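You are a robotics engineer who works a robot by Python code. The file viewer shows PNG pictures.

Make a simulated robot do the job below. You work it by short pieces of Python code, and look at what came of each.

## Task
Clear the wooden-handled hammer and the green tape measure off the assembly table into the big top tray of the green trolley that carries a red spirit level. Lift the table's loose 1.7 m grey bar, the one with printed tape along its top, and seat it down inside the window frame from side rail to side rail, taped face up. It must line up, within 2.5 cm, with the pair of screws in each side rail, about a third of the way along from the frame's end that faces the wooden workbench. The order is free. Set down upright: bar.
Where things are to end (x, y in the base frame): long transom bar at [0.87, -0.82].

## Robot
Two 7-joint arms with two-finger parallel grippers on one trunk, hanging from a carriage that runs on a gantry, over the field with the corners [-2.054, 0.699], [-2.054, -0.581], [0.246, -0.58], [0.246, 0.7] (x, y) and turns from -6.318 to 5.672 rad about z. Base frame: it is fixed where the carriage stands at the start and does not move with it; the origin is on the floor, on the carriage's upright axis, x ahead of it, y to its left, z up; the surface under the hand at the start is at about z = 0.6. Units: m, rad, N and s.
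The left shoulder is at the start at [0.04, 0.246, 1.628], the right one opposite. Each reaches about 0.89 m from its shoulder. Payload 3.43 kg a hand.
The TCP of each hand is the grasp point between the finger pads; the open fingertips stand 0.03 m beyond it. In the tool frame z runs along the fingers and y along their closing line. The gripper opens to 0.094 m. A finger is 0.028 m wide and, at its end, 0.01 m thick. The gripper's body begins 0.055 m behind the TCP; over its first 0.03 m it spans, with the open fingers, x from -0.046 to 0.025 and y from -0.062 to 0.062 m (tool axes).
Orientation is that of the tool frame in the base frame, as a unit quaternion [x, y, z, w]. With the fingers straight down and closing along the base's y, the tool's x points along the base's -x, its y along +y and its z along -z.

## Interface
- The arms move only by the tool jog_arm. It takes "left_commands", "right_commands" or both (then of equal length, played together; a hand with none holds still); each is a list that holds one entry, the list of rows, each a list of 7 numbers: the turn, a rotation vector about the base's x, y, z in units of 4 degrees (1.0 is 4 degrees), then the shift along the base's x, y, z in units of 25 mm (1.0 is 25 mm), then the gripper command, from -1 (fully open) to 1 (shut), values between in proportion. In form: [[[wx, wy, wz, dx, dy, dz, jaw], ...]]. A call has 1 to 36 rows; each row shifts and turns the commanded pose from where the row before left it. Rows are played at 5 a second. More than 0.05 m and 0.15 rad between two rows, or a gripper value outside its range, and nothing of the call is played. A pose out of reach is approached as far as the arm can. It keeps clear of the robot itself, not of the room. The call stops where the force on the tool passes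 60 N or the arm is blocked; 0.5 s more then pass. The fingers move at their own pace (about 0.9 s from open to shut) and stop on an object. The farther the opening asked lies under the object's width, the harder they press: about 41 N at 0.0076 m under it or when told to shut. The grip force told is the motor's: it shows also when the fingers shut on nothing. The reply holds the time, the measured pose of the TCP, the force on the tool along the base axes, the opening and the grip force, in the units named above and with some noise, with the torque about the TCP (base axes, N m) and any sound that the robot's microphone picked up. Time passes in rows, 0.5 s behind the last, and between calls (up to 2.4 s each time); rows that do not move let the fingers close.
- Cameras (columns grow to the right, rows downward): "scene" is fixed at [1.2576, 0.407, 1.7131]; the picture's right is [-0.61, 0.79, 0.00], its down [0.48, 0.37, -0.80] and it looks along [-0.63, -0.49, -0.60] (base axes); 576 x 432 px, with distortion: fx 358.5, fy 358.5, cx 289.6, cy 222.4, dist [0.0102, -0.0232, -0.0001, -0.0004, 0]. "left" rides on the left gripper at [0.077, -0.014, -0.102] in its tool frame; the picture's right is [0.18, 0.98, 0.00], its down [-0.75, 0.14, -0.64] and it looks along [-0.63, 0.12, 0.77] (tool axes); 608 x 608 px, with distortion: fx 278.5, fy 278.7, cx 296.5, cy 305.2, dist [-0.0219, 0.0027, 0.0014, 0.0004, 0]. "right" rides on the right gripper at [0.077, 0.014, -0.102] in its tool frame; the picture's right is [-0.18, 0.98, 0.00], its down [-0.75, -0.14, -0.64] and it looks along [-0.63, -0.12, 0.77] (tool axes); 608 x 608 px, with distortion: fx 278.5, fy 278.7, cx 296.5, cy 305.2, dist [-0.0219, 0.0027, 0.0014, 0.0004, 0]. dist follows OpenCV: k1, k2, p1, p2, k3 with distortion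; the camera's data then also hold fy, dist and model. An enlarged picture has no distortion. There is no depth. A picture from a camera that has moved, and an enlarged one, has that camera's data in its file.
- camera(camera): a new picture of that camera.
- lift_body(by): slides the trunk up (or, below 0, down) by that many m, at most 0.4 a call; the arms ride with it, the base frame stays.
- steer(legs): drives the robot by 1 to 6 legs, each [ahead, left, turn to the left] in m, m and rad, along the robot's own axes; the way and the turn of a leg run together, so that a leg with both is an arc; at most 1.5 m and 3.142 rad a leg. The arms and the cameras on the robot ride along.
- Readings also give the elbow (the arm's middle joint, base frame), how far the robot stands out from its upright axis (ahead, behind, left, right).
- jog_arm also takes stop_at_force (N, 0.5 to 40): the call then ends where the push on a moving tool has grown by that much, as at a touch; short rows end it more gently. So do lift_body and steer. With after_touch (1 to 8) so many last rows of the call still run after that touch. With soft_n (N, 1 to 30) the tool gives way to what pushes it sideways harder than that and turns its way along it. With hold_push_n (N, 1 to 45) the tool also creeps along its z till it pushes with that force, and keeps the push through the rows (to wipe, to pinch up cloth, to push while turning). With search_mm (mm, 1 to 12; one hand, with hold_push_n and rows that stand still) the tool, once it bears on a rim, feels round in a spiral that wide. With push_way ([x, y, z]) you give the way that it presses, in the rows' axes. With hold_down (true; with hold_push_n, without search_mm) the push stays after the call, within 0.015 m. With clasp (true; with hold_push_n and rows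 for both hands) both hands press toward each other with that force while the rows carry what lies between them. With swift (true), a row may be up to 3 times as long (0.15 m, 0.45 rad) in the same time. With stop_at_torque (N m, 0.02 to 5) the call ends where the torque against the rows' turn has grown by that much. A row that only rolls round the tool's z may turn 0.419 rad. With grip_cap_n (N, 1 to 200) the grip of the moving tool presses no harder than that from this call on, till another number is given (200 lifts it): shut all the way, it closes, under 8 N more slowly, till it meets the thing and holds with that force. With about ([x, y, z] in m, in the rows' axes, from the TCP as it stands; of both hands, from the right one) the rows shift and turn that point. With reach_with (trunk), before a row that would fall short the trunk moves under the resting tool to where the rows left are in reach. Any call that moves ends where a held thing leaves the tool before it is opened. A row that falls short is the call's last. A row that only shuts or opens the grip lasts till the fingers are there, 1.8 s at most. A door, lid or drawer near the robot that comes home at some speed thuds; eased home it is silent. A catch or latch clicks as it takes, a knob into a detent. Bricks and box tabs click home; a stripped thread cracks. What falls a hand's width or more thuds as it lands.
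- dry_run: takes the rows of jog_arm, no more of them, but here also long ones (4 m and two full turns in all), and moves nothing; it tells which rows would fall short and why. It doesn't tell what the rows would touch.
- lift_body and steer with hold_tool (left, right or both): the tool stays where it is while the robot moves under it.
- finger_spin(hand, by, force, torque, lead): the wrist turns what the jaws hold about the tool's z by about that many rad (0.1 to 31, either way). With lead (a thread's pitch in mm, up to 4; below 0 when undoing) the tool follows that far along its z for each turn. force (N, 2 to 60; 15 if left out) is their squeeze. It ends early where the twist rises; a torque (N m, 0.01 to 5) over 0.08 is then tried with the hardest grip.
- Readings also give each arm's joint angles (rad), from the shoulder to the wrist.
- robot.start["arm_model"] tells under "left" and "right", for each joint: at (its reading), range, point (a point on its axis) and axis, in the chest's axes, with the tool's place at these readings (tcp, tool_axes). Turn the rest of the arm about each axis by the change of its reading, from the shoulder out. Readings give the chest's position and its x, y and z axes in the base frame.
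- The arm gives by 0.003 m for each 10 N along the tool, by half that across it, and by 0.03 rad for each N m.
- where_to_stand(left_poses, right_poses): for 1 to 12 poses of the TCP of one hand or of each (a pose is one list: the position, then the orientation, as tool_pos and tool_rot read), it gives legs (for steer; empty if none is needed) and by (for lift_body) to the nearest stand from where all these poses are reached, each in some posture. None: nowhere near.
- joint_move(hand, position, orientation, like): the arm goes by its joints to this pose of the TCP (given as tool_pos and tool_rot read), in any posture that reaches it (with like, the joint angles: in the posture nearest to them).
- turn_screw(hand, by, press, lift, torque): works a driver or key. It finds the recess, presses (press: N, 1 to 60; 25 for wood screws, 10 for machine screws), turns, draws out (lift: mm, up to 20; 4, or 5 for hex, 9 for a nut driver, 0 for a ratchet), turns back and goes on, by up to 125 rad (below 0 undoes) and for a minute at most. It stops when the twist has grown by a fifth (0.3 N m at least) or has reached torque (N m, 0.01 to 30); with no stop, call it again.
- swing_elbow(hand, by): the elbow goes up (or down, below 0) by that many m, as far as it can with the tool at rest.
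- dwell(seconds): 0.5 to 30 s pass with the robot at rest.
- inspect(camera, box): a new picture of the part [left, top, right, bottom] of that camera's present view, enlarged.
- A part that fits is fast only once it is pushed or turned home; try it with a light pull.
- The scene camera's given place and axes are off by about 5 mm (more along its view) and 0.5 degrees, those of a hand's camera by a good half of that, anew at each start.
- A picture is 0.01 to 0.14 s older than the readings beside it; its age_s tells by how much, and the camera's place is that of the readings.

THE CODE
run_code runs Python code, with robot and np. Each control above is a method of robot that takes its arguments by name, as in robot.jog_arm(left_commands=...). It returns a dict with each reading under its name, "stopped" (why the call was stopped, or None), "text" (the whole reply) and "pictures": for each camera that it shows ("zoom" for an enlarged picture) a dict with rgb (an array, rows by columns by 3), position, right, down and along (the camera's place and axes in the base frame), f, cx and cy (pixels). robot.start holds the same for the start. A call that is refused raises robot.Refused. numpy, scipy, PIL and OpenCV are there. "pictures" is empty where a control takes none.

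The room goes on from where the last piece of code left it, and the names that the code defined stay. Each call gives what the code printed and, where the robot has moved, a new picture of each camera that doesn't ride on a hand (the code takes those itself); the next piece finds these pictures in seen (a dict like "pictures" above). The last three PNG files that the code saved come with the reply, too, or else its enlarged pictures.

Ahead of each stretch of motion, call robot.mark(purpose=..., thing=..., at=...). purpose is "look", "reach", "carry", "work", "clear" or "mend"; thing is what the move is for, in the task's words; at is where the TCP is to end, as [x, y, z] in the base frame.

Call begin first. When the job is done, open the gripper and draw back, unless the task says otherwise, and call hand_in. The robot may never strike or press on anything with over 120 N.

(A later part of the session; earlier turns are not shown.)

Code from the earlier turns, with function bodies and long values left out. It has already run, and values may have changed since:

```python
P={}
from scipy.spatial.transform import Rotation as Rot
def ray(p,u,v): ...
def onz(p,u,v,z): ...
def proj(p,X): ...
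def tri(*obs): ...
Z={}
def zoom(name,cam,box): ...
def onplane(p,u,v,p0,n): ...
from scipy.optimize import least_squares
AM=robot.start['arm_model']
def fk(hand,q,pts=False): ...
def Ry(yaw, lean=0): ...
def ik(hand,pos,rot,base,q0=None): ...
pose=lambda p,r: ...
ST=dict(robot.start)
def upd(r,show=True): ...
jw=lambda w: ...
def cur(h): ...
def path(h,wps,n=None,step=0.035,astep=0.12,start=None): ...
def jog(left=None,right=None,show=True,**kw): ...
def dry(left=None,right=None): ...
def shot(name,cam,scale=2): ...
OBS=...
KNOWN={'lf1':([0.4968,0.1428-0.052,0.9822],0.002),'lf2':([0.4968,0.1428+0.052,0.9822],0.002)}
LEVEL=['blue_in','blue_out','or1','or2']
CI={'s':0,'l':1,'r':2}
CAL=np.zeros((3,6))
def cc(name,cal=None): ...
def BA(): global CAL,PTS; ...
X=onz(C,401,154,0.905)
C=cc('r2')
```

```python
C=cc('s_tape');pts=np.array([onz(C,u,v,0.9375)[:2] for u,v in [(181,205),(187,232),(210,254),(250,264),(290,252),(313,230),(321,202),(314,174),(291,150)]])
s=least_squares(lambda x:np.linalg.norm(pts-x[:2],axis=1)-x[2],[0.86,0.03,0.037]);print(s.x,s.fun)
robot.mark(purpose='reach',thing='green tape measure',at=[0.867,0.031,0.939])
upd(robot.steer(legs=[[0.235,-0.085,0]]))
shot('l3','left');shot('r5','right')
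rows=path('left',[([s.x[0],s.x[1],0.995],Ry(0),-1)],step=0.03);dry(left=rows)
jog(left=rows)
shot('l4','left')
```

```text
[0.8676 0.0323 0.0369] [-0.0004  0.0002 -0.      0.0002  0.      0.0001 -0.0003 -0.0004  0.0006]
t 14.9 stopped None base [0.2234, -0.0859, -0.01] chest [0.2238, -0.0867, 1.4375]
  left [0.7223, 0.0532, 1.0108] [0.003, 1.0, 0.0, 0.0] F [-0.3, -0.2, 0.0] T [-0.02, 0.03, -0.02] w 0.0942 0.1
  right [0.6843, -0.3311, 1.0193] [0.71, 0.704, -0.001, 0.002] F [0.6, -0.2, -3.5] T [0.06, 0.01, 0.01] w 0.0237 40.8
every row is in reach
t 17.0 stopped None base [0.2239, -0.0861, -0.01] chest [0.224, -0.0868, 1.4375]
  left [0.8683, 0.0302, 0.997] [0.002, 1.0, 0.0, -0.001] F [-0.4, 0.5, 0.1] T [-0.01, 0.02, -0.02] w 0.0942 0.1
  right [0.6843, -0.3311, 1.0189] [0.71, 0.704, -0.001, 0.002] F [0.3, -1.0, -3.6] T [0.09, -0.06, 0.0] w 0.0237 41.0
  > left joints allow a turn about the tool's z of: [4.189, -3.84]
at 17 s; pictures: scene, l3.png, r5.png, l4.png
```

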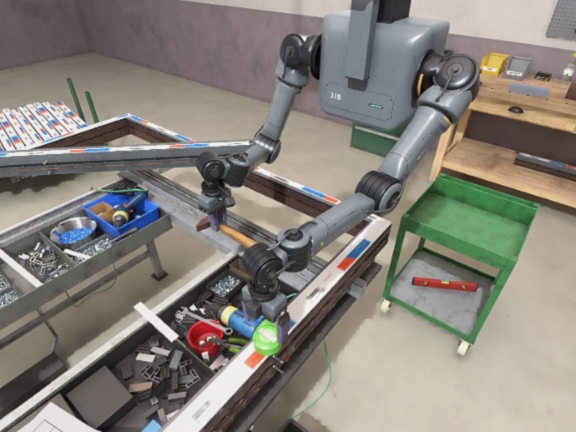

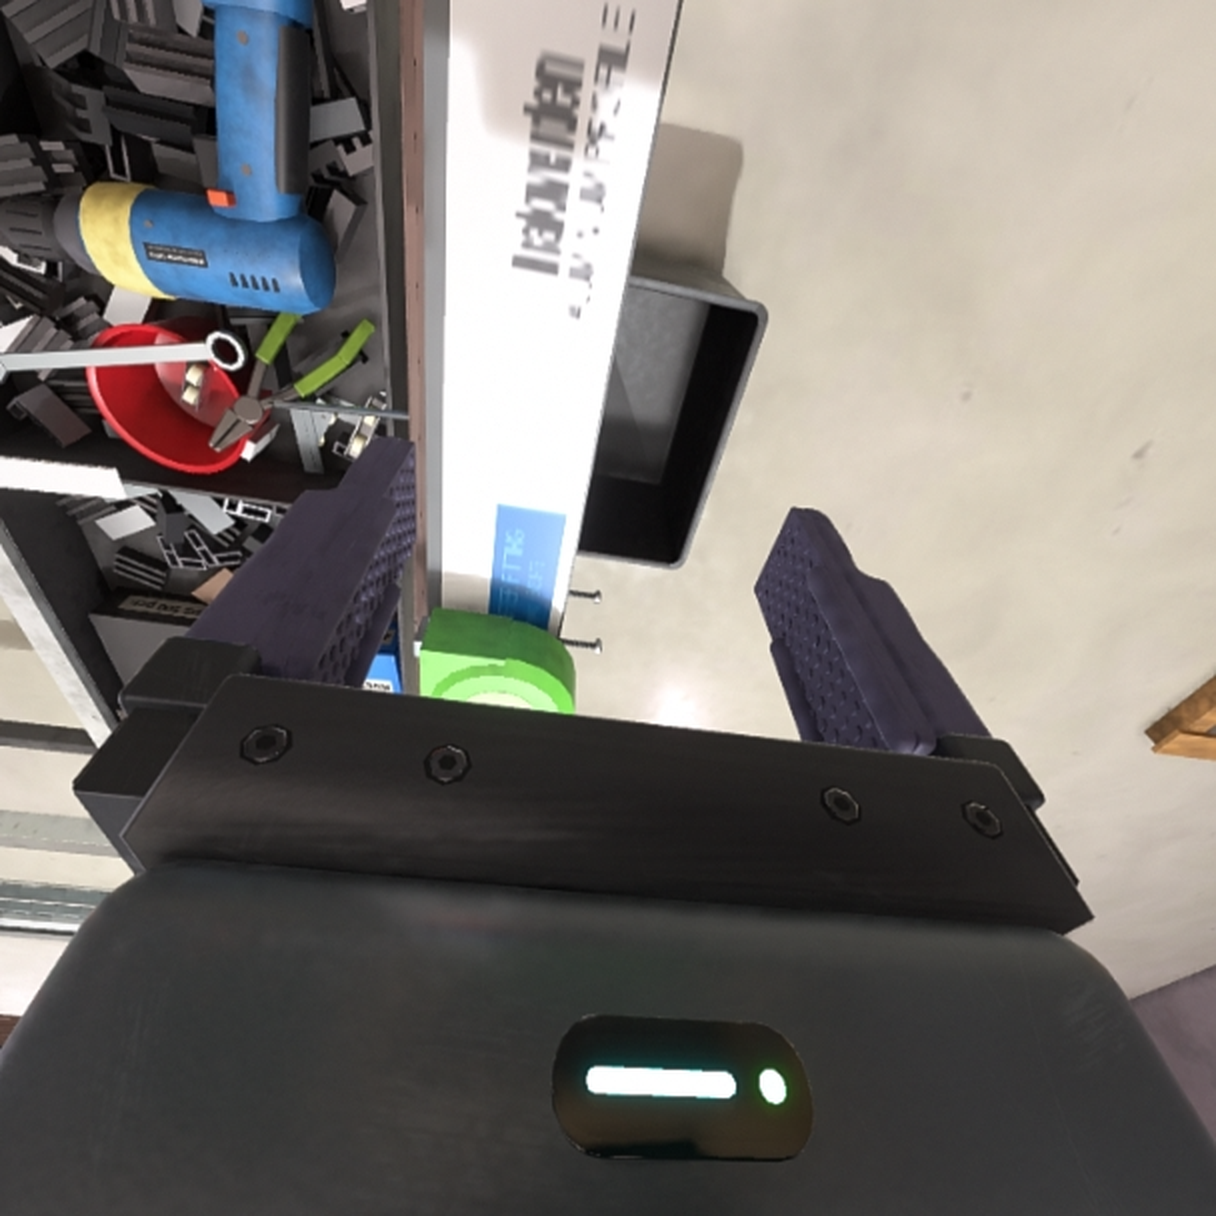

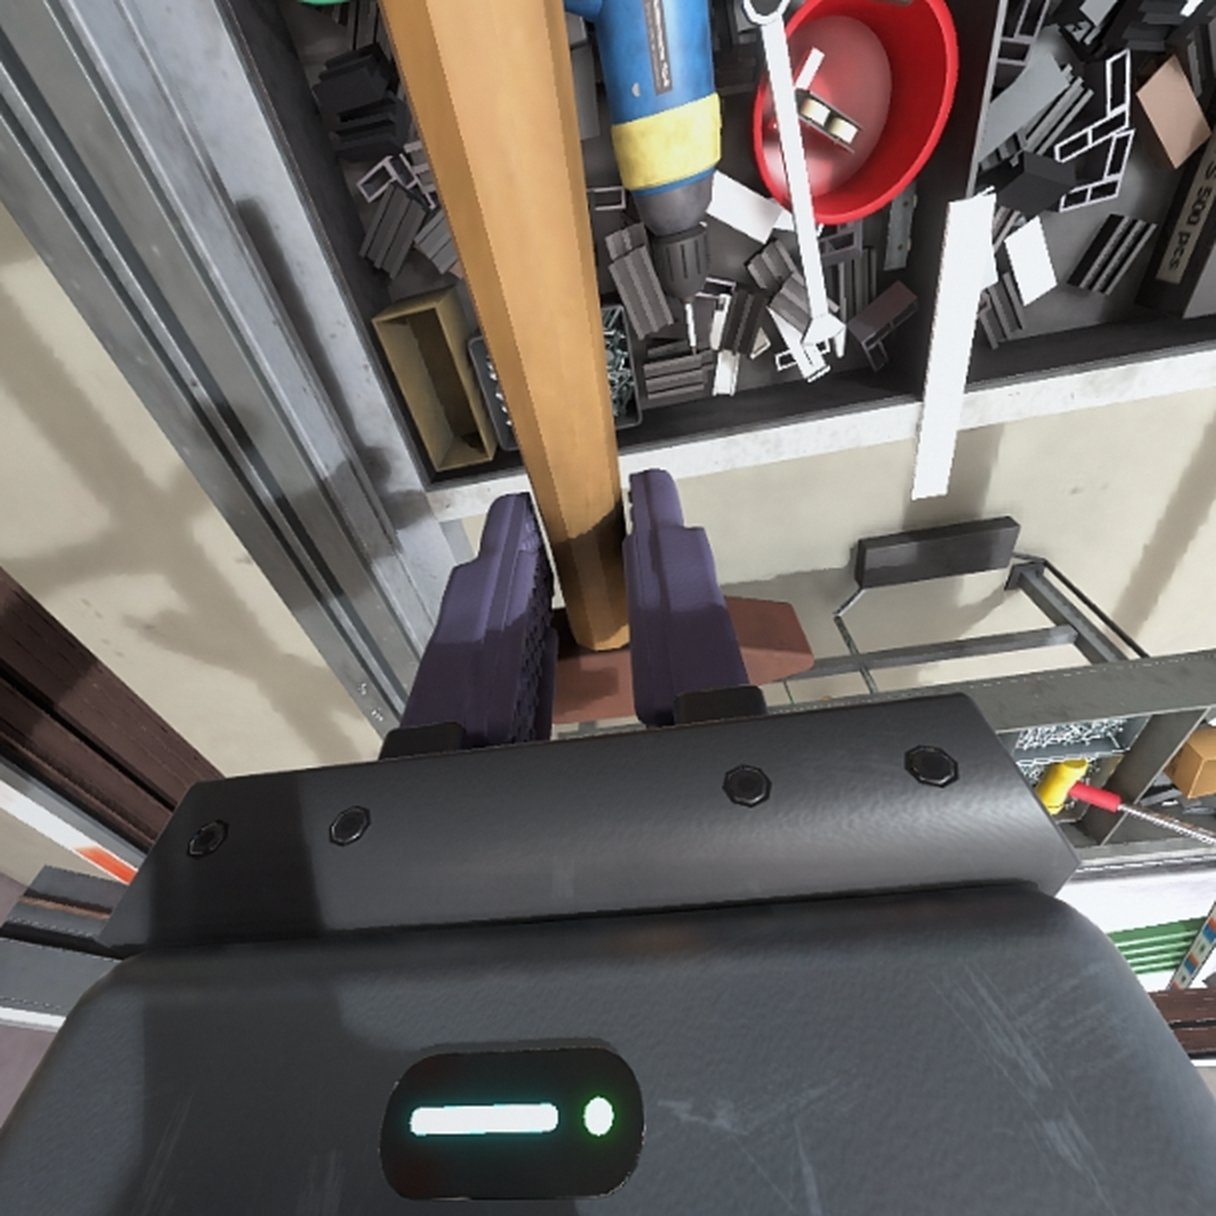

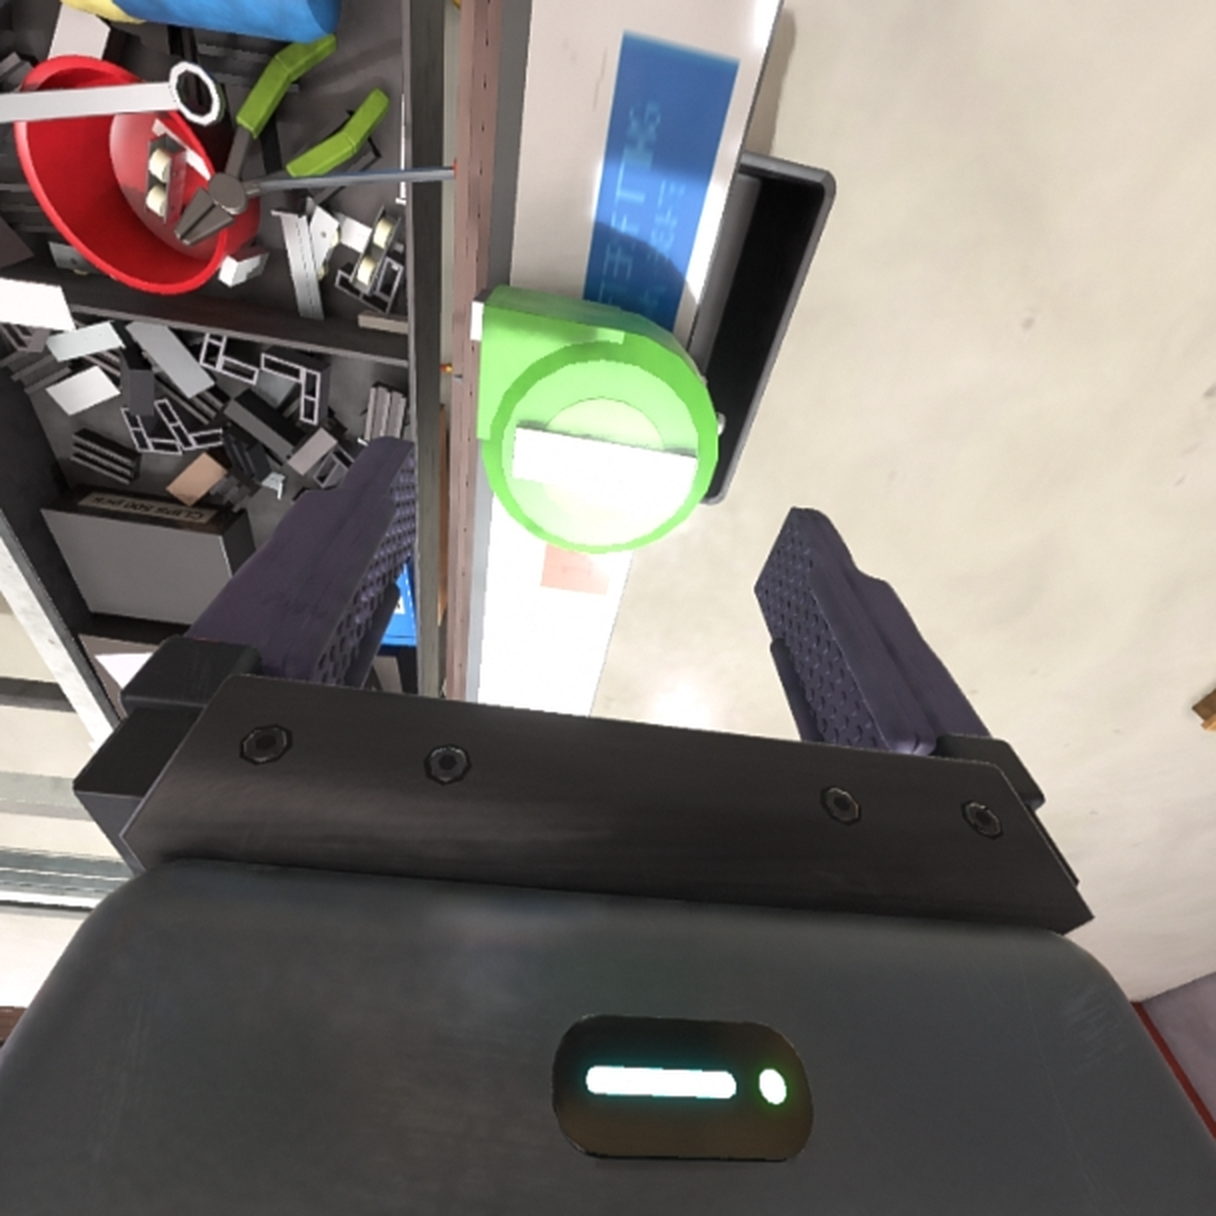

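```python
OBS['blue_in']+=[('l3',249,252),('l4',311.7,15.7)];OBS['blue_out']+=[('l3',282.7,257),('l4',369.7,29.2)]
OBS['sc1h']+=[('l3',299,322.7)];OBS['sc2h']+=[('l3',298.7,298.2)]
OBS['tapec']+=[('l3',209.2,324.2),('l4',242,153)]
OBS['clip1']=[('r_tape',230,418),('l4',257.7,213.7)];OBS['clip2']+=[('l4',348.7,228.7)];OBS['clip3']+=[('l4',256.2,238.2)]
OBS['ring']+=[('l3',112.7,175.2),('l4',97.2,46.7),('r4',576.7,56.2)]
OBS['box3']+=[('r4',378,184.5),('r3',429,170)];OBS['box4']+=[('r4',380.5,255.5),('r3',419.5,283),('r5',246.5,230)];OBS['box1']+=[('r5',218,236)];OBS['box2']+=[('r5',186,159.5)]
BA()
for k in ['sc1h','sc2h','blue_in','tapec','clip1','clip2','clip3','clip4']:print(k,PTS[k])
C=cc('l4');pts=np.array([onz(C,u/2,v/2,PTS['tapec'][2])[:2] for u,v in [(483,450),(500,503),(550,543),(600,553),(660,540),(703,497),(719,440),(703,387),(660,348)]])
s=least_squares(lambda x:np.linalg.norm(pts-x[:2],axis=1)-x[2],[0.86,0.03,0.037]);print(s.x,s.fun)
print('rail inner edge',onz(C,503/2,0,PTS['blue_in'][2]),onz(C,466/2,690/2,PTS['blue_in'][2]))
zoom('l_rail','left',[190,140,290,240])
```

```text
[[ 0.002  -0.0009 -0.0011 -0.0074 -0.0044 -0.0083]
 [-0.0003  0.0029  0.0001  0.0002 -0.003  -0.0004]
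 [ 0.0029  0.0004  0.0003 -0.0014 -0.0063 -0.0027]] 25.726664272619423
sc1h [0.8702 0.0822 0.8752]
sc2h [0.8702 0.0819 0.8285]
blue_in [0.7693 0.0197 0.9047]
tapec [ 0.8296 -0.006   0.9366]
clip1 [0.8583 0.0058 0.9429]
clip2 [0.8579 0.0594 0.9429]
clip3 [0.8744 0.0064 0.9426]
clip4 [0.8742 0.0599 0.943 ]
[0.8659 0.032  0.0359] [ 0.0001  0.0004 -0.0003 -0.0006  0.0005 -0.      0.0002  0.     -0.0004]
rail inner edge [ 0.7691 -0.0101  0.9047] [ 1.0174 -0.0093  0.9047]
l_rail (608, 608, 3) 1659.4 644.8 996.9
at 17 s; pictures: l_rail.png
```

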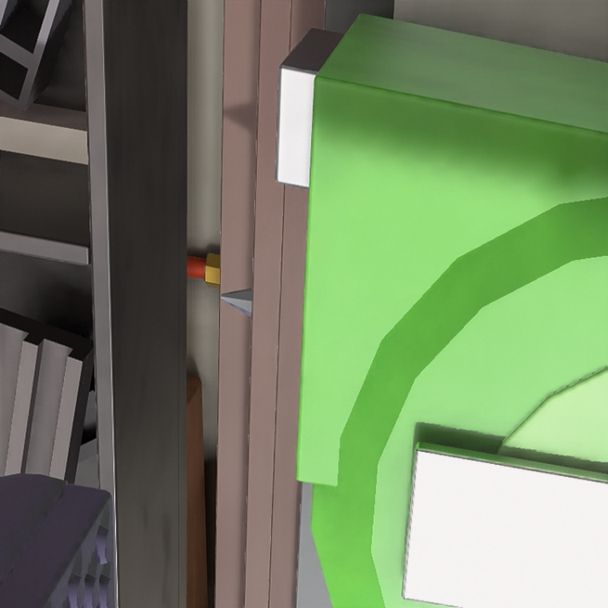

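```python
C=cc('l_rail');print('tip',onz(C,222,297,0.875),'base',onz(C,252,303,0.875),tri((C,222,297),(cc('r1'),567,410)))
print('grey edge',onz(C,327,10,0.9047),onz(C,297,600,0.9047))
jog(left=path('left',[([0.8655,0.0315,0.939],Ry(0),-1)],step=0.02))
shot('l5','left')
if ST['stopped'] is None and abs(ST['left_ft_force'][2])<4:
    jog(left=[[0,0,0,0,0,0,1]])
    shot('l6','left')
```

```text
tip [ 0.871  -0.0253  0.875 ] base [ 0.871  -0.0215  0.875 ] (array([ 0.8711, -0.0256,  0.876 ]), [0.0006, 0.0006])
grey edge [ 0.8303 -0.0097  0.9047] [ 0.8965 -0.0096  0.9047]
t 18.7 stopped None base [0.2239, -0.0861, -0.01] chest [0.2241, -0.0868, 1.4375]
  left [0.8642, 0.033, 0.9378] [-0.001, 1.0, -0.001, -0.001] F [0.4, 0.3, -0.1] T [-0.01, 0.01, -0.02] w 0.0942 0.1
  right [0.6844, -0.3311, 1.019] [0.71, 0.704, -0.001, 0.002] F [-0.2, -0.6, -4.0] T [0.06, -0.03, -0.01] w 0.0237 41.0
  > left joints allow a turn about the tool's z of: [3.84, -3.491]
t 20.0 stopped None base [0.2239, -0.0861, -0.01] chest [0.2242, -0.0868, 1.4375]
  left [0.8648, 0.0337, 0.9384] [-0.001, 1.0, -0.001, -0.001] F [-0.9, 0.1, 2.7] T [0.0, 0.03, -0.02] w 0.0741 40.7
  right [0.6845, -0.331, 1.0189] [0.71, 0.704, -0.001, 0.002] F [0.0, 0.0, -4.3] T [0.12, -0.01, 0.0] w 0.0237 41.0
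  > left joints allow a turn about the tool's z of: [3.84, -3.491]
at 20 s; pictures: scene, l5.png, l6.png
```

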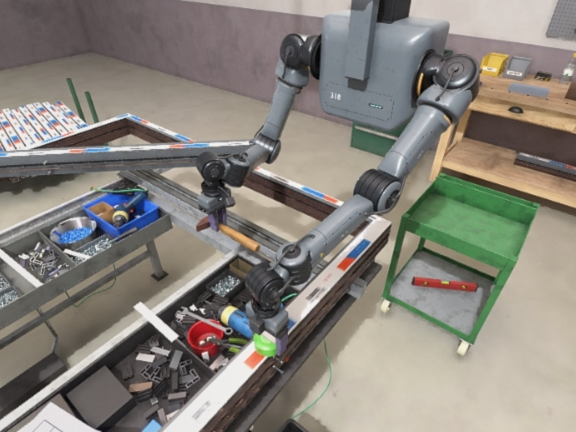

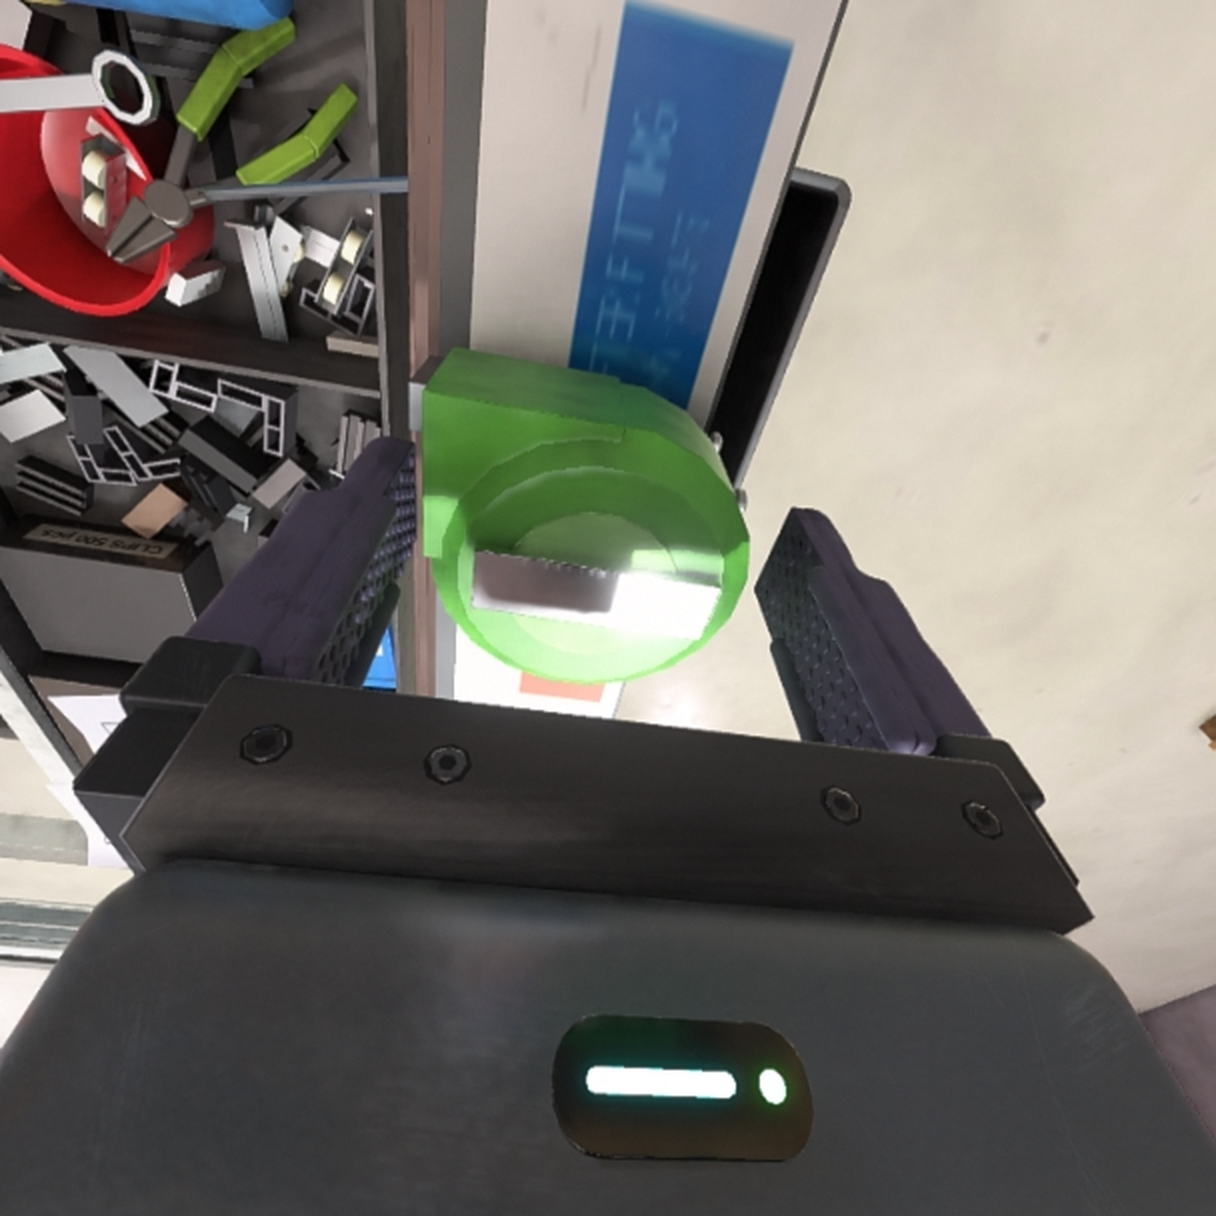

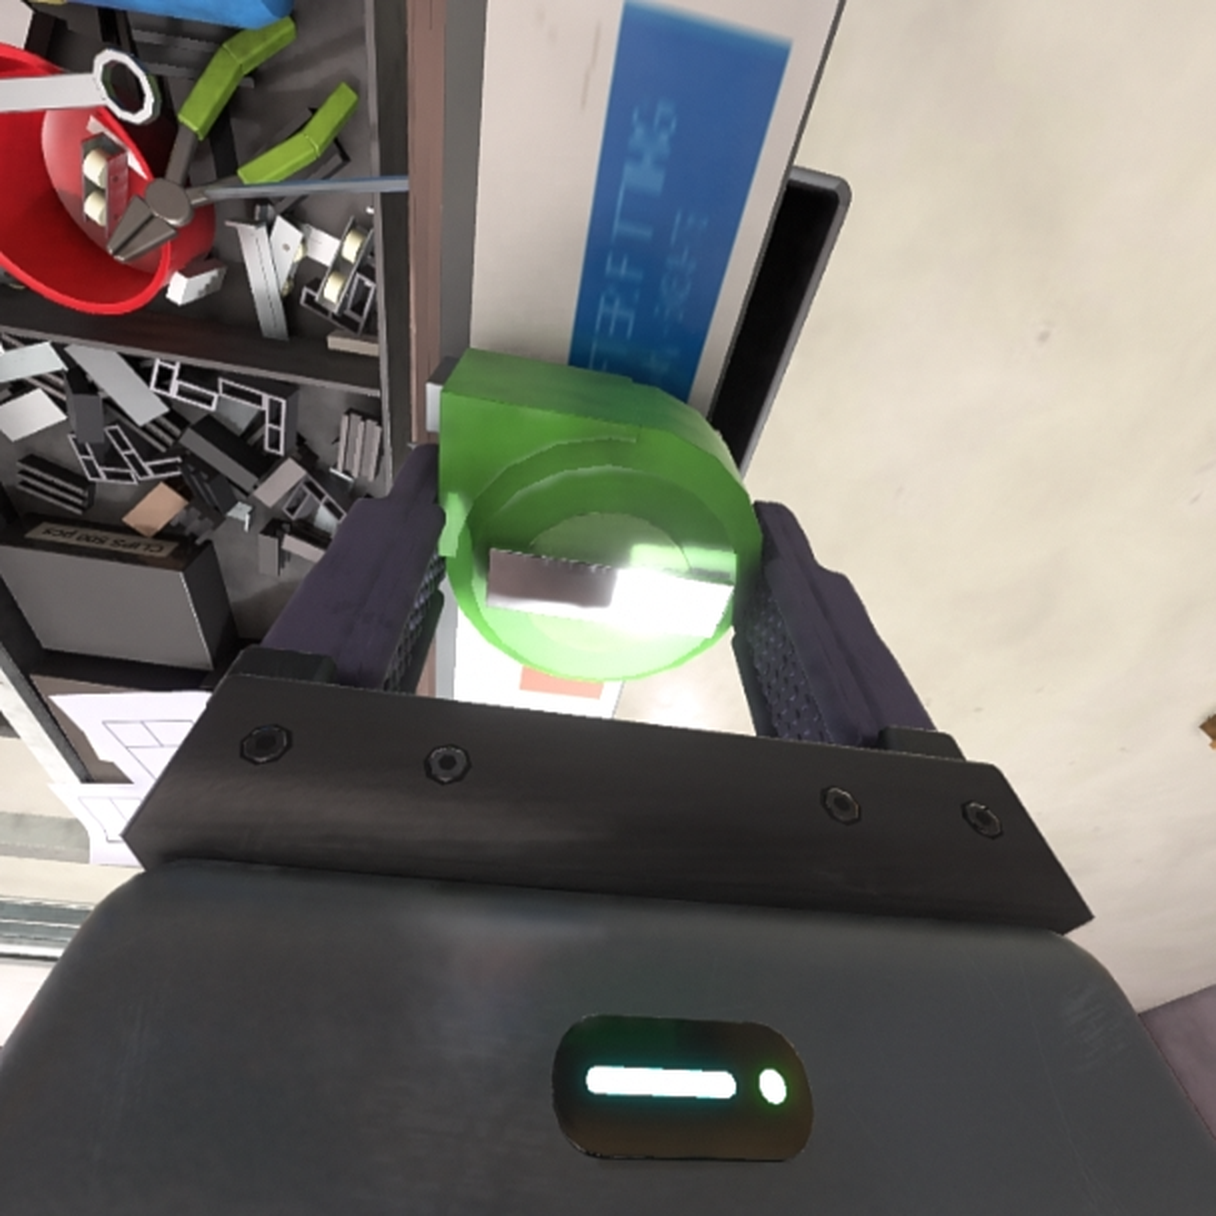

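```python
robot.mark(purpose='carry',thing='green tape measure and hammer to the trolley tray',at=[-0.36,0.36,0.635])
jog(left=path('left',[([0.855,0.034,0.975],Ry(0),1),([0.72,0.01,1.01],Ry(0),1)],step=0.03))
T=cc('s_trol');print('wheels',onz(T,142,324,0),onz(T,305,413,0))
T=cc('s_tray')
for z in [0.68,0.70,0.72]:
    print(z,[onz(T,*q,z)[:2] for q in [(24,194),(452,358),(539,150),(169,33),(152,49),(527,168)]])
X=onz(T,420,349,0.7);print('front wall bottom',onplane(T,400,393,X,np.array([1.,0,0])))
X=onz(T,152,49,0.7);print('floor',onplane(T,137,104,X,np.array([1.,0,0])),onplane(T,494,229,X,np.array([1.,0,0])))
print('trolley foot',tri((cc('s_trol'),148,294),(cc('r4'),68,68)))
C=cc('s0');print('bench leg',onz(C,430,185,0),onz(C,445,88,0.9),onz(C,576,118,0.9),onz(C,445,88,0.8))
print(robot.where_to_stand(left_poses=[pose([-0.36,0.36,0.635],Ry(0))],right_poses=[pose([-0.44,0.10,0.635],Ry(-90))])['text'])
```

```text
t 22.3 stopped None base [0.2239, -0.0861, -0.01] chest [0.2241, -0.0868, 1.4375]
  left [0.7184, 0.0106, 1.0111] [-0.002, 1.0, 0.001, 0.001] F [0.1, 0.1, -2.5] T [0.01, -0.01, -0.02] w 0.0741 40.3
  right [0.6845, -0.331, 1.019] [0.71, 0.704, -0.001, 0.002] F [-0.2, 0.6, -3.8] T [0.06, 0.0, 0.0] w 0.0237 41.1
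  > left joints allow a turn about the tool's z of: [0.0, -3.316]
wheels [-0.1525  0.0147 -0.    ] [-0.156   0.4607  0.    ]
0.68 [array([-0.1761, -0.0291]), array([-0.1874,  0.4806]), array([-0.7145,  0.4811]), array([-0.7143, -0.0322]), array([-0.6491, -0.035 ]), array([-0.6562,  0.4763])]
0.7 [array([-0.1484, -0.0207]), array([-0.1595,  0.4792]), array([-0.6764,  0.4797]), array([-0.6762, -0.0237]), array([-0.6123, -0.0264]), array([-0.6192,  0.475 ])]
0.72 [array([-0.1207, -0.0122]), array([-0.1316,  0.4778]), array([-0.6383,  0.4783]), array([-0.6381, -0.0152]), array([-0.5754, -0.0178]), array([-0.5822,  0.4737])]
front wall bottom [-0.153   0.4503  0.6326]
floor [-0.6123 -0.0249  0.6026] [-0.6123  0.4736  0.601 ]
trolley foot (array([-0.1993, -0.0075,  0.0617]), [0.0065, 0.0065])
bench leg [-1.7252 -0.3179  0.    ] [-1.5385 -0.3573  0.9   ] [-1.4805  0.47    0.9   ] [-1.8817 -0.4514  0.8   ]
legs: [[-0.3, 0.225, 0.0]]
by: -0.3
at 22 s; pictures: scene
```

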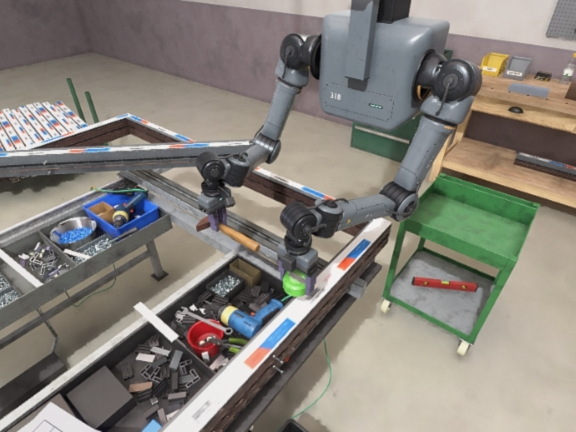

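```python
zt=0.9047
print('near outer',onz(cc('s_corner'),401,154,zt),'inner',onz(cc('s_corner'),308,152,zt))
print('far outer',onz(cc('s_bar'),462,89,zt),'inner',onz(cc('s_bar'),455,104,zt))
print('far rail outer',onz(cc('s_bar'),110,202,zt),'inner',onz(cc('s_bar'),135,211,zt))
bb=[onz(cc(nm),*pt,zt) for nm,pt in [('s_bar',(0,315)),('s_barscrew',(0,304)),('s_barscrew',(576,273)),('s_bar',(576,286)),('s_bar2',(0,252)),('s_bar2',(300,236)),('s_end',(386,275))]]
print(np.array(bb))
b=bb[-1];d=bb[1]-b;d/=np.linalg.norm(d);n=np.cross([0,0,1],d);print(d,n,np.degrees(np.arctan2(d[1],d[0])))
for nm,pt in [('s_end',(381,143)),('s_end',(451,137)),('s_end2',(431.5,149.5)),('s_end2',(431.5,156)),('s_bar',(0,241)),('s_bar',(576,215)),('s_barscrew',(338,190)),('s_barscrew',(368,259))]:
    X=onplane(cc(nm),*pt,b,n);print(pt,X,(X-b)@d)
E=cc('s_end2')
for q in [(691,222),(694,252),(702,310),(853,246),(863,299)]:
    X=onz(E,q[0]/2,q[1]/2,1.003);print(X,(X-b)@d,(X-b)@n)
cen=b+0.8*d-0.03*n;print('centre',cen)
```

```text
near outer [0.1915 0.055  0.9047] inner [ 0.241  -0.0115  0.9047]
far outer [ 0.1942 -1.6808  0.9047] inner [ 0.2393 -1.6292  0.9047]
far rail outer [ 0.7555 -1.6783  0.9047] inner [ 0.7458 -1.6201  0.9047]
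[[ 0.9754 -1.4451  0.9047]
 [ 0.9739 -1.4427  0.9047]
 [ 0.7316 -1.2026  0.9047]
 [ 0.4864 -0.953   0.9047]
 [ 0.5474 -1.0184  0.9047]
 [ 0.2809 -0.7537  0.9047]
 [ 0.1479 -0.6223  0.9047]]
[ 0.7095 -0.7047  0.    ] [ 0.7047  0.7095 -0.    ] -44.80562300306299
(381, 143) [ 0.1474 -0.6218  0.9974] -0.0006134714168402851
(451, 137) [ 0.1162 -0.5908  0.9991] -0.04469010961508494
(431.5, 149.5) [ 0.1161 -0.5907  1.0025] -0.04478393136700069
(431.5, 156) [ 0.1162 -0.5908  0.9986] -0.04468557781373025
(0, 241) [ 0.9434 -1.4124  1.0035] 1.1212344620121135
(576, 215) [ 0.4696 -0.9419  1.0013] 0.45351516518886376
(338, 190) [ 0.8149 -1.2848  0.9705] 0.9402035273741883
(368, 259) [ 0.8156 -1.2854  0.9224] 0.941080818782949
[ 0.1094 -0.6606  1.003 ] -0.000285697982296402 -0.05432092551373117
[ 0.1236 -0.6467  1.003 ] 2.818353439475215e-05 -0.03440259601582614
[ 0.1501 -0.62    1.003 ] 1.5344447216903732e-05 0.0031321056761338443
[ 0.0926 -0.6145  1.003 ] -0.04468751511500642 -0.033411226928956934
[ 0.1169 -0.59    1.003 ] -0.04470915508061061 0.0010783336594433397
centre [ 0.6943 -1.2073  0.9047]
at 22 s; pictures: none, as the robot has not moved
```

```python
cen=np.array([0.694,-1.208,0]);d=np.array([0.7071,-0.7071,0])
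def wrist_d(hand,pos,rot,base):
    x,y,th,zc=base;sh=np.array([x,y,zc])+Rot.from_euler('z',th).apply([0.04,0.246 if hand=='left' else -0.246,0])
    return np.linalg.norm(np.array(pos)-0.19*rot.apply([0,0,1])-sh)
print(Ry(-45,15).apply([0,0,1]),Ry(-45,-15).apply([0,0,1]))
for zc in [1.25,1.3]:
  for (sn,sf) in [(-0.3,0.03),(-0.25,0.08),(-0.2,0.12)]:
    for lean in [0,-15]:
      for far,near,ths in [('right','left',np.arange(-0.8,0.4,0.05)),('left','right',np.arange(-2.4,-1.0,0.05))]:
        pn=cen+sn*d+[0,0,0.985];pf=cen+sf*d+[0,0,0.985];rr=Ry(-45,lean)
        m,th=min((max(wrist_d(near,pn,rr,(0.24,-0.575,t,zc)),wrist_d(far,pf,rr,(0.24,-0.575,t,zc))),t) for t in ths)
        base=(0.24,-0.575,th,zc);qn,en=ik(near,pn,rr,base);qf,ef=ik(far,pf,rr,base)
        print(zc,sn,sf,lean,far,round(th,2),round(m,3),qn.round(2),round(en,3),qf.round(2),round(ef,3),round(fk(near,qn,1)[2][3][2]+zc,2),round(fk(far,qf,1)[2][3][2]+zc,2))
```

```text
[-0.183   0.183  -0.9659] [ 0.183  -0.183  -0.9659]
1.25 -0.3 0.03 0 right -0.3 0.662 [ 0.53 -0.38 -1.23  1.55  0.67 -1.99  0.17] 0.124 [ 0.96  0.32  0.17  0.9   0.12 -1.9   0.02] 0.0 0.99 1.09
1.25 -0.3 0.03 0 left -1.65 0.643 [ 0.57 -0.38 -1.11  1.48  0.65 -1.99 -0.31] 0.089 [ 0.88  0.36  0.27  1.01  0.04 -1.94  0.38] 0.0 1.0 1.07
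1.25 -0.3 0.03 -15 right -0.35 0.62 [ 0.53 -0.38 -1.21  1.55  0.41 -1.82  0.45] 0.075 [ 0.81  0.25  0.14  1.16  0.14 -1.74  0.03] 0.0 0.99 1.05
1.25 -0.3 0.03 -15 left -1.7 0.598 [ 0.5  -0.38 -1.15  1.58  0.6  -1.84 -0.25] 0.068 [ 0.66  0.39  0.27  1.33  0.05 -1.84  0.43] 0.0 0.99 1.02
1.25 -0.25 0.08 0 right -0.3 0.706 [ 0.59 -0.38 -1.21  1.5   0.75 -1.99  0.07] 0.153 [ 1.36  0.37  0.08  0.18  0.   -1.55  0.1 ] 0.003 1.0 1.21
1.25 -0.25 0.08 0 left -1.65 0.689 [ 0.62 -0.38 -1.12  1.44  0.75 -1.99 -0.39] 0.127 [ 1.12  0.44  0.2   0.58  0.01 -1.74  0.38] 0.0 1.01 1.14
1.25 -0.25 0.08 -15 right -0.3 0.663 [ 0.5  -0.38 -1.15  1.51  0.15 -1.67  0.59] 0.112 [ 0.95  0.32  0.17  0.89  0.12 -1.62  0.01] 0.0 0.99 1.09
1.25 -0.25 0.08 -15 left -1.65 0.645 [ 0.49 -0.38 -1.05  1.52  0.3  -1.71 -0.02] 0.095 [ 0.86  0.41  0.19  1.    0.02 -1.69  0.42] 0.0 0.99 1.07
1.25 -0.2 0.12 0 right -0.3 0.746 [ 0.56 -0.38 -1.13  1.48  0.55 -1.87  0.18] 0.184 [ 1.36  0.38  0.08  0.18  0.   -1.49  0.1 ] 0.036 1.0 1.21
1.25 -0.2 0.12 0 left -1.6 0.736 [ 0.69 -0.38 -1.09  1.38  0.81 -1.99 -0.44] 0.153 [ 1.35  0.43  0.09  0.18  0.   -1.5   0.37] 0.028 1.02 1.21
1.25 -0.2 0.12 -15 right -0.3 0.705 [ 0.56 -0.38 -1.06  1.4  -0.2  -1.51  0.86] 0.138 [ 1.22  0.36  0.11  0.41  0.07 -1.39  0.05] 0.0 1.0 1.17
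1.25 -0.2 0.12 -15 left -1.65 0.688 [ 1.51 -0.38 -1.56  1.04 -1.16 -0.21  2.06] 0.086 [ 1.05  0.46  0.13  0.67  0.   -1.54  0.41] 0.0 1.23 1.13
1.3 -0.3 0.03 0 right -0.3 0.669 [ 0.43 -0.38 -1.2   1.5   0.52 -1.89  0.27] 0.115 [ 0.91  0.3   0.19  0.84  0.12 -1.79  0.01] 0.0 1.03 1.13
1.3 -0.3 0.03 0 left -1.65 0.651 [ 0.55 -0.38 -1.14  1.41  0.73 -1.99 -0.38] 0.08 [ 0.83  0.35  0.29  0.95  0.03 -1.84  0.38] 0.0 1.05 1.11
1.3 -0.3 0.03 -15 right -0.35 0.629 [ 0.45 -0.38 -1.16  1.47  0.16 -1.7   0.62] 0.064 [ 0.76  0.23  0.16  1.1   0.15 -1.63  0.02] 0.0 1.03 1.08
1.3 -0.3 0.03 -15 left -1.7 0.607 [ 0.38 -0.38 -1.06  1.51  0.2  -1.68  0.01] 0.058 [ 0.6   0.37  0.28  1.28  0.05 -1.73  0.43] 0.0 1.02 1.06
1.3 -0.25 0.08 0 right -0.3 0.713 [ 0.43 -0.38 -1.13  1.46  0.35 -1.79  0.35] 0.146 [ 1.28  0.37  0.11  0.18  0.   -1.47  0.1 ] 0.009 1.03 1.24
1.3 -0.25 0.08 0 left -1.65 0.696 [ 0.52 -0.38 -1.09  1.41  0.55 -1.88 -0.26] 0.122 [ 1.11  0.44  0.21  0.45 -0.   -1.61  0.38] 0.0 1.04 1.19
1.3 -0.25 0.08 -15 right -0.3 0.671 [ 0.47 -0.38 -1.12  1.4  -0.1  -1.56  0.79] 0.1 [ 0.91  0.3   0.19  0.82  0.12 -1.51  0.01] 0.0 1.04 1.13
1.3 -0.25 0.08 -15 left -1.65 0.653 [ 0.44 -0.38 -0.96  1.4  -0.16 -1.55  0.34] 0.083 [ 0.82  0.4   0.2   0.94  0.02 -1.58  0.43] 0.0 1.03 1.11
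1.3 -0.2 0.12 0 right -0.3 0.753 [ 0.45 -0.38 -1.05  1.39  0.07 -1.65  0.55] 0.176 [ 1.29  0.37  0.11  0.18  0.   -1.41  0.1 ] 0.042 1.03 1.24
1.3 -0.2 0.12 0 left -1.6 0.743 [ 0.51 -0.38 -0.98  1.36  0.28 -1.75 -0.04] 0.15 [ 1.28  0.43  0.12  0.18  0.   -1.43  0.37] 0.034 1.04 1.24
1.3 -0.2 0.12 -15 right -0.3 0.712 [ 1.26 -0.38 -1.45  1.06 -1.16 -0.55  2.28] 0.115 [ 1.27  0.37  0.08  0.18  0.   -1.21  0.11] 0.002 1.21 1.24
1.3 -0.2 0.12 -15 left -1.65 0.696 [ 1.33 -0.38 -1.49  0.99 -1.14 -0.38  1.91] 0.086 [ 1.03  0.45  0.14  0.57  0.   -1.42  0.42] 0.0 1.23 1.17
at 22 s; pictures: none, as the robot has not moved
```

```python
import time
def rod(a,t):
    K=np.array([[0,-a[2],a[1]],[a[2],0,-a[0]],[-a[1],a[0],0]]);return np.eye(3)+np.sin(t)*K+(1-np.cos(t))*K@K
AX={h:[np.array(a)/np.linalg.norm(a) for a in AM[h]['axis']] for h in AM};PT={h:[np.array(a) for a in AM[h]['point']] for h in AM}
def fk(hand,q,pts=False):
    m=AM[hand];Rr=np.eye(3);t=np.zeros(3);J=[]
    for i in range(7):
        p=PT[hand][i];J.append(Rr@p+t);Ri=rod(AX[hand][i],q[i]-m['at'][i]);t=t+Rr@(p-Ri@p);Rr=Rr@Ri
    out=(Rr@np.array(m['tcp'])+t,Rr@np.array(m['tool_axes']).T)
    return out+(J,) if pts else out
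t0=time.time()
zc=1.32
for hand,ths in [('left',[-0.5,-0.6,-0.7,-0.8]),('right',[-0.5,-0.6,-0.7,-0.8]),('left',[-1.2,-1.3,-1.4,-1.5]),('right',[-1.2,-1.3,-1.4,-1.5])]:
  for th in ths:
    out=[]
    for lean in [0,-15,-30]:
        lo,hi=-0.55,0.3
        for _ in range(6):
            m=(lo+hi)/2;q,e=ik(hand,cen+m*d+[0,0,0.985],Ry(-45,lean),(0.24,-0.575,th,zc))
            if e<0.001:lo=m
            else:hi=m
        out.append(round(lo,2))
    print(hand,th,out)
print(time.time()-t0)
```

```text
left -0.5 [-0.55, -0.36, -0.26]
left -0.6 [-0.55, -0.31, -0.19]
left -0.7 [-0.55, -0.24, -0.13]
left -0.8 [-0.55, -0.14, -0.07]
right -0.5 [-0.55, 0.06, 0.1]
right -0.6 [-0.01, 0.03, 0.07]
right -0.7 [-0.03, 0.01, 0.05]
right -0.8 [-0.06, -0.02, 0.03]
left -1.2 [-0.03, 0.01, 0.05]
left -1.3 [-0.01, 0.03, 0.07]
left -1.4 [0.02, 0.06, 0.1]
left -1.5 [-0.55, 0.09, 0.13]
right -1.2 [-0.55, -0.14, -0.09]
right -1.3 [-0.55, -0.19, -0.13]
right -1.4 [-0.55, -0.28, -0.16]
right -1.5 [-0.55, -0.31, -0.2]
7.496537446975708
at 22 s; pictures: none, as the robot has not moved
```

```python
for zc in [1.36,1.40]:
  for th in [-0.5,-0.6,-0.7]:
    for hand,lo0 in [('left',-0.42),('right',-0.15)]:
      out=[]
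      for lean in [-15,-25]:
        best=None
        for m in np.arange(lo0,lo0+0.32,0.02):
            q,e=ik(hand,cen+m*d+[0,0,0.985],Ry(-45,lean),(0.24,-0.575,th,zc))
            if e<0.001:best=(round(float(m),2),q.round(2),round(float(fk(hand,q,1)[2][3][2]+zc),2))
        out.append(best)
      print(zc,th,hand,out)
for zc in [1.38,1.40]:
  for th in [0,-0.1]:
    base=(0.24,-0.575,th,zc);print(base,ik('left',[0.87,-0.5,0.887],Ry(-90,-20),base),ik('right',[0.87,-0.83,0.887],Ry(-90,-20),base))
base=(-0.70,0.25,0,1.38)
print(ik('left',[-0.36,0.365,0.635],Ry(0),base),ik('right',[-0.38,0.09,0.635],Ry(-90),base))
```

```text
1.36 -0.5 left [(-0.36, array([ 0.4 , -0.36, -1.1 ,  1.41,  0.01, -1.73,  0.84]), 1.08), (-0.28, array([ 0.57, -0.38, -1.08,  1.21, -0.16, -1.5 ,  1.01]), 1.11)]
1.36 -0.5 right [(0.05, array([ 1.05,  0.11,  0.05,  0.45,  0.09, -1.25,  0.08]), 1.22), (0.07, array([ 0.97,  0.11,  0.04,  0.58,  0.12, -1.12,  0.06]), 1.2)]
1.36 -0.6 left [(-0.3, array([ 0.49, -0.37, -0.94,  1.28,  0.04, -1.67,  0.77]), 1.1), (-0.22, array([ 0.7 , -0.38, -0.93,  1.03, -0.27, -1.42,  1.09]), 1.14)]
1.36 -0.6 right [(0.03, array([ 1.11,  0.02, -0.01,  0.35,  0.07, -1.2 ,  0.11]), 1.24), (0.05, array([ 1.01,  0.01, -0.02,  0.51,  0.11, -1.09,  0.08]), 1.21)]
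1.36 -0.7 left [(-0.24, array([ 0.59, -0.37, -0.79,  1.13,  0.07, -1.61,  0.7 ]), 1.12), (-0.16, array([ 0.8 , -0.38, -0.8 ,  0.84, -0.16, -1.33,  0.95]), 1.16)]
1.36 -0.7 right [(-0.01, array([ 0.97, -0.08, -0.08,  0.61,  0.12, -1.32,  0.08]), 1.2), (0.03, array([ 1.06, -0.08, -0.08,  0.41,  0.1 , -1.04,  0.1 ]), 1.22)]
1.4 -0.5 left [(-0.34, array([ 0.41, -0.37, -1.09,  1.27,  0.07, -1.6 ,  0.78]), 1.13), (-0.28, array([ 0.54, -0.38, -1.13,  1.12,  0.03, -1.41,  0.88]), 1.15)]
1.4 -0.5 right [(0.03, array([ 0.93,  0.1 ,  0.06,  0.57,  0.11, -1.24,  0.06]), 1.22), (0.07, array([ 1.06,  0.12,  0.02,  0.3 ,  0.06, -0.93,  0.12]), 1.26)]
1.4 -0.6 left [(-0.3, array([ 0.47, -0.36, -0.97,  1.2 ,  0.09, -1.57,  0.75]), 1.13), (-0.22, array([ 0.69, -0.38, -0.99,  0.93, -0.22, -1.32,  1.08]), 1.18)]
1.4 -0.6 right [(0.01, array([ 0.97,  0.01, -0.01,  0.5 ,  0.1 , -1.21,  0.08]), 1.24), (0.03, array([ 0.9 ,  0.01, -0.02,  0.59,  0.13, -1.06,  0.07]), 1.21)]
1.4 -0.7 left [(-0.22, array([ 0.66, -0.38, -0.74,  0.93, -0.2 , -1.46,  0.94]), 1.17), (-0.16, array([ 0.86, -0.38, -0.88,  0.68, -0.33, -1.18,  1.17]), 1.22)]
1.4 -0.7 right [(-0.01, array([ 1.02, -0.08, -0.07,  0.4 ,  0.09, -1.17,  0.11]), 1.25), (0.01, array([ 0.94, -0.08, -0.08,  0.52,  0.13, -1.03,  0.08]), 1.23)]
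(0.24, -0.575, 0, 1.38) (array([ 0.781 , -0.1366,  0.1371,  0.5738, -0.6135, -1.298 , -0.9771]), np.float64(2.5673410564362746e-05)) (array([ 0.8027, -0.0828, -0.3283,  0.5307,  0.8095, -1.3538,  1.0609]), np.float64(1.3053311059557484e-05))
(0.24, -0.575, -0.1, 1.38) (array([ 0.6839, -0.0741,  0.2326,  0.751 , -0.7904, -1.3647, -0.827 ]), np.float64(1.4650222631023572e-05)) (array([ 0.9102, -0.1581, -0.3949,  0.3386,  0.473 , -1.3029,  1.3752]), np.float64(4.071606442364239e-05))
(0.24, -0.575, 0, 1.4) (array([ 0.8053, -0.1343,  0.1269,  0.4753, -0.5109, -1.2289, -1.0767]), np.float64(3.742122884175377e-05)) (array([ 0.8152, -0.0883, -0.3016,  0.4526,  0.692 , -1.2906,  1.1708]), np.float64(1.991552658056787e-05))
(0.24, -0.575, -0.1, 1.4) (array([ 0.6953, -0.0555,  0.1909,  0.6734, -0.7257, -1.2901, -0.8774]), np.float64(1.8502991806004753e-05)) (array([ 0.9594, -0.1374, -0.4552,  0.2137,  0.1323, -1.2393,  1.7115]), np.float64(0.00023049303822366037))
(array([ 0.008 , -0.0233, -0.3888,  1.    ,  0.0353, -1.016 ,  0.3591]), np.float64(7.308610451738916e-06)) (array([-0.0333, -0.3814,  0.2638,  1.0557,  0.5518, -0.8384,  0.8462]), np.float64(6.54629535651606e-06))
at 22 s; pictures: none, as the robot has not moved
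```

```python
def leg_to(x,y,th):
    x0,y0,t0=ST['robot x, y, heading'];dt=th-t0
    v=Rot.from_euler('z',-t0).apply([x-x0,y-y0,0])[:2]
    if abs(dt)>1e-4:
        A=np.array([[np.sin(dt),-(1-np.cos(dt))],[1-np.cos(dt),np.sin(dt)]])/dt;v=np.linalg.solve(A,v)
    return [float(v[0]),float(v[1]),float(dt)]
upd(robot.steer(legs=[leg_to(-0.72,0.28,0)]))
upd(robot.lift_body(by=-0.065))
shot('l7','left');shot('r7','right')
```

```text
t 27.5 stopped None base [-0.7014, 0.2687, 0.019] chest [-0.706, 0.2708, 1.4373]
  left [-0.2144, 0.3789, 1.0108] [-0.014, 1.0, 0.0, 0.001] F [-0.2, 0.5, -1.5] T [0.06, -0.02, 0.0] w 0.0741 40.9
  right [-0.2401, 0.0378, 1.0204] [0.702, 0.712, -0.002, 0.001] F [0.6, 0.5, -3.9] T [0.07, 0.03, -0.01] w 0.0237 40.9
t 28.9 stopped None base [-0.7016, 0.2687, 0.019] chest [-0.7053, 0.2706, 1.372]
  left [-0.2147, 0.379, 0.9452] [-0.013, 1.0, 0.0, 0.001] F [-0.7, 0.3, -2.8] T [0.01, 0.02, 0.01] w 0.0741 40.9
  right [-0.2413, 0.0383, 0.9545] [0.702, 0.712, -0.001, 0.001] F [-0.1, 0.5, -4.1] T [0.11, -0.01, -0.01] w 0.0237 41.2
at 29 s; pictures: scene, l7.png, r7.png
```

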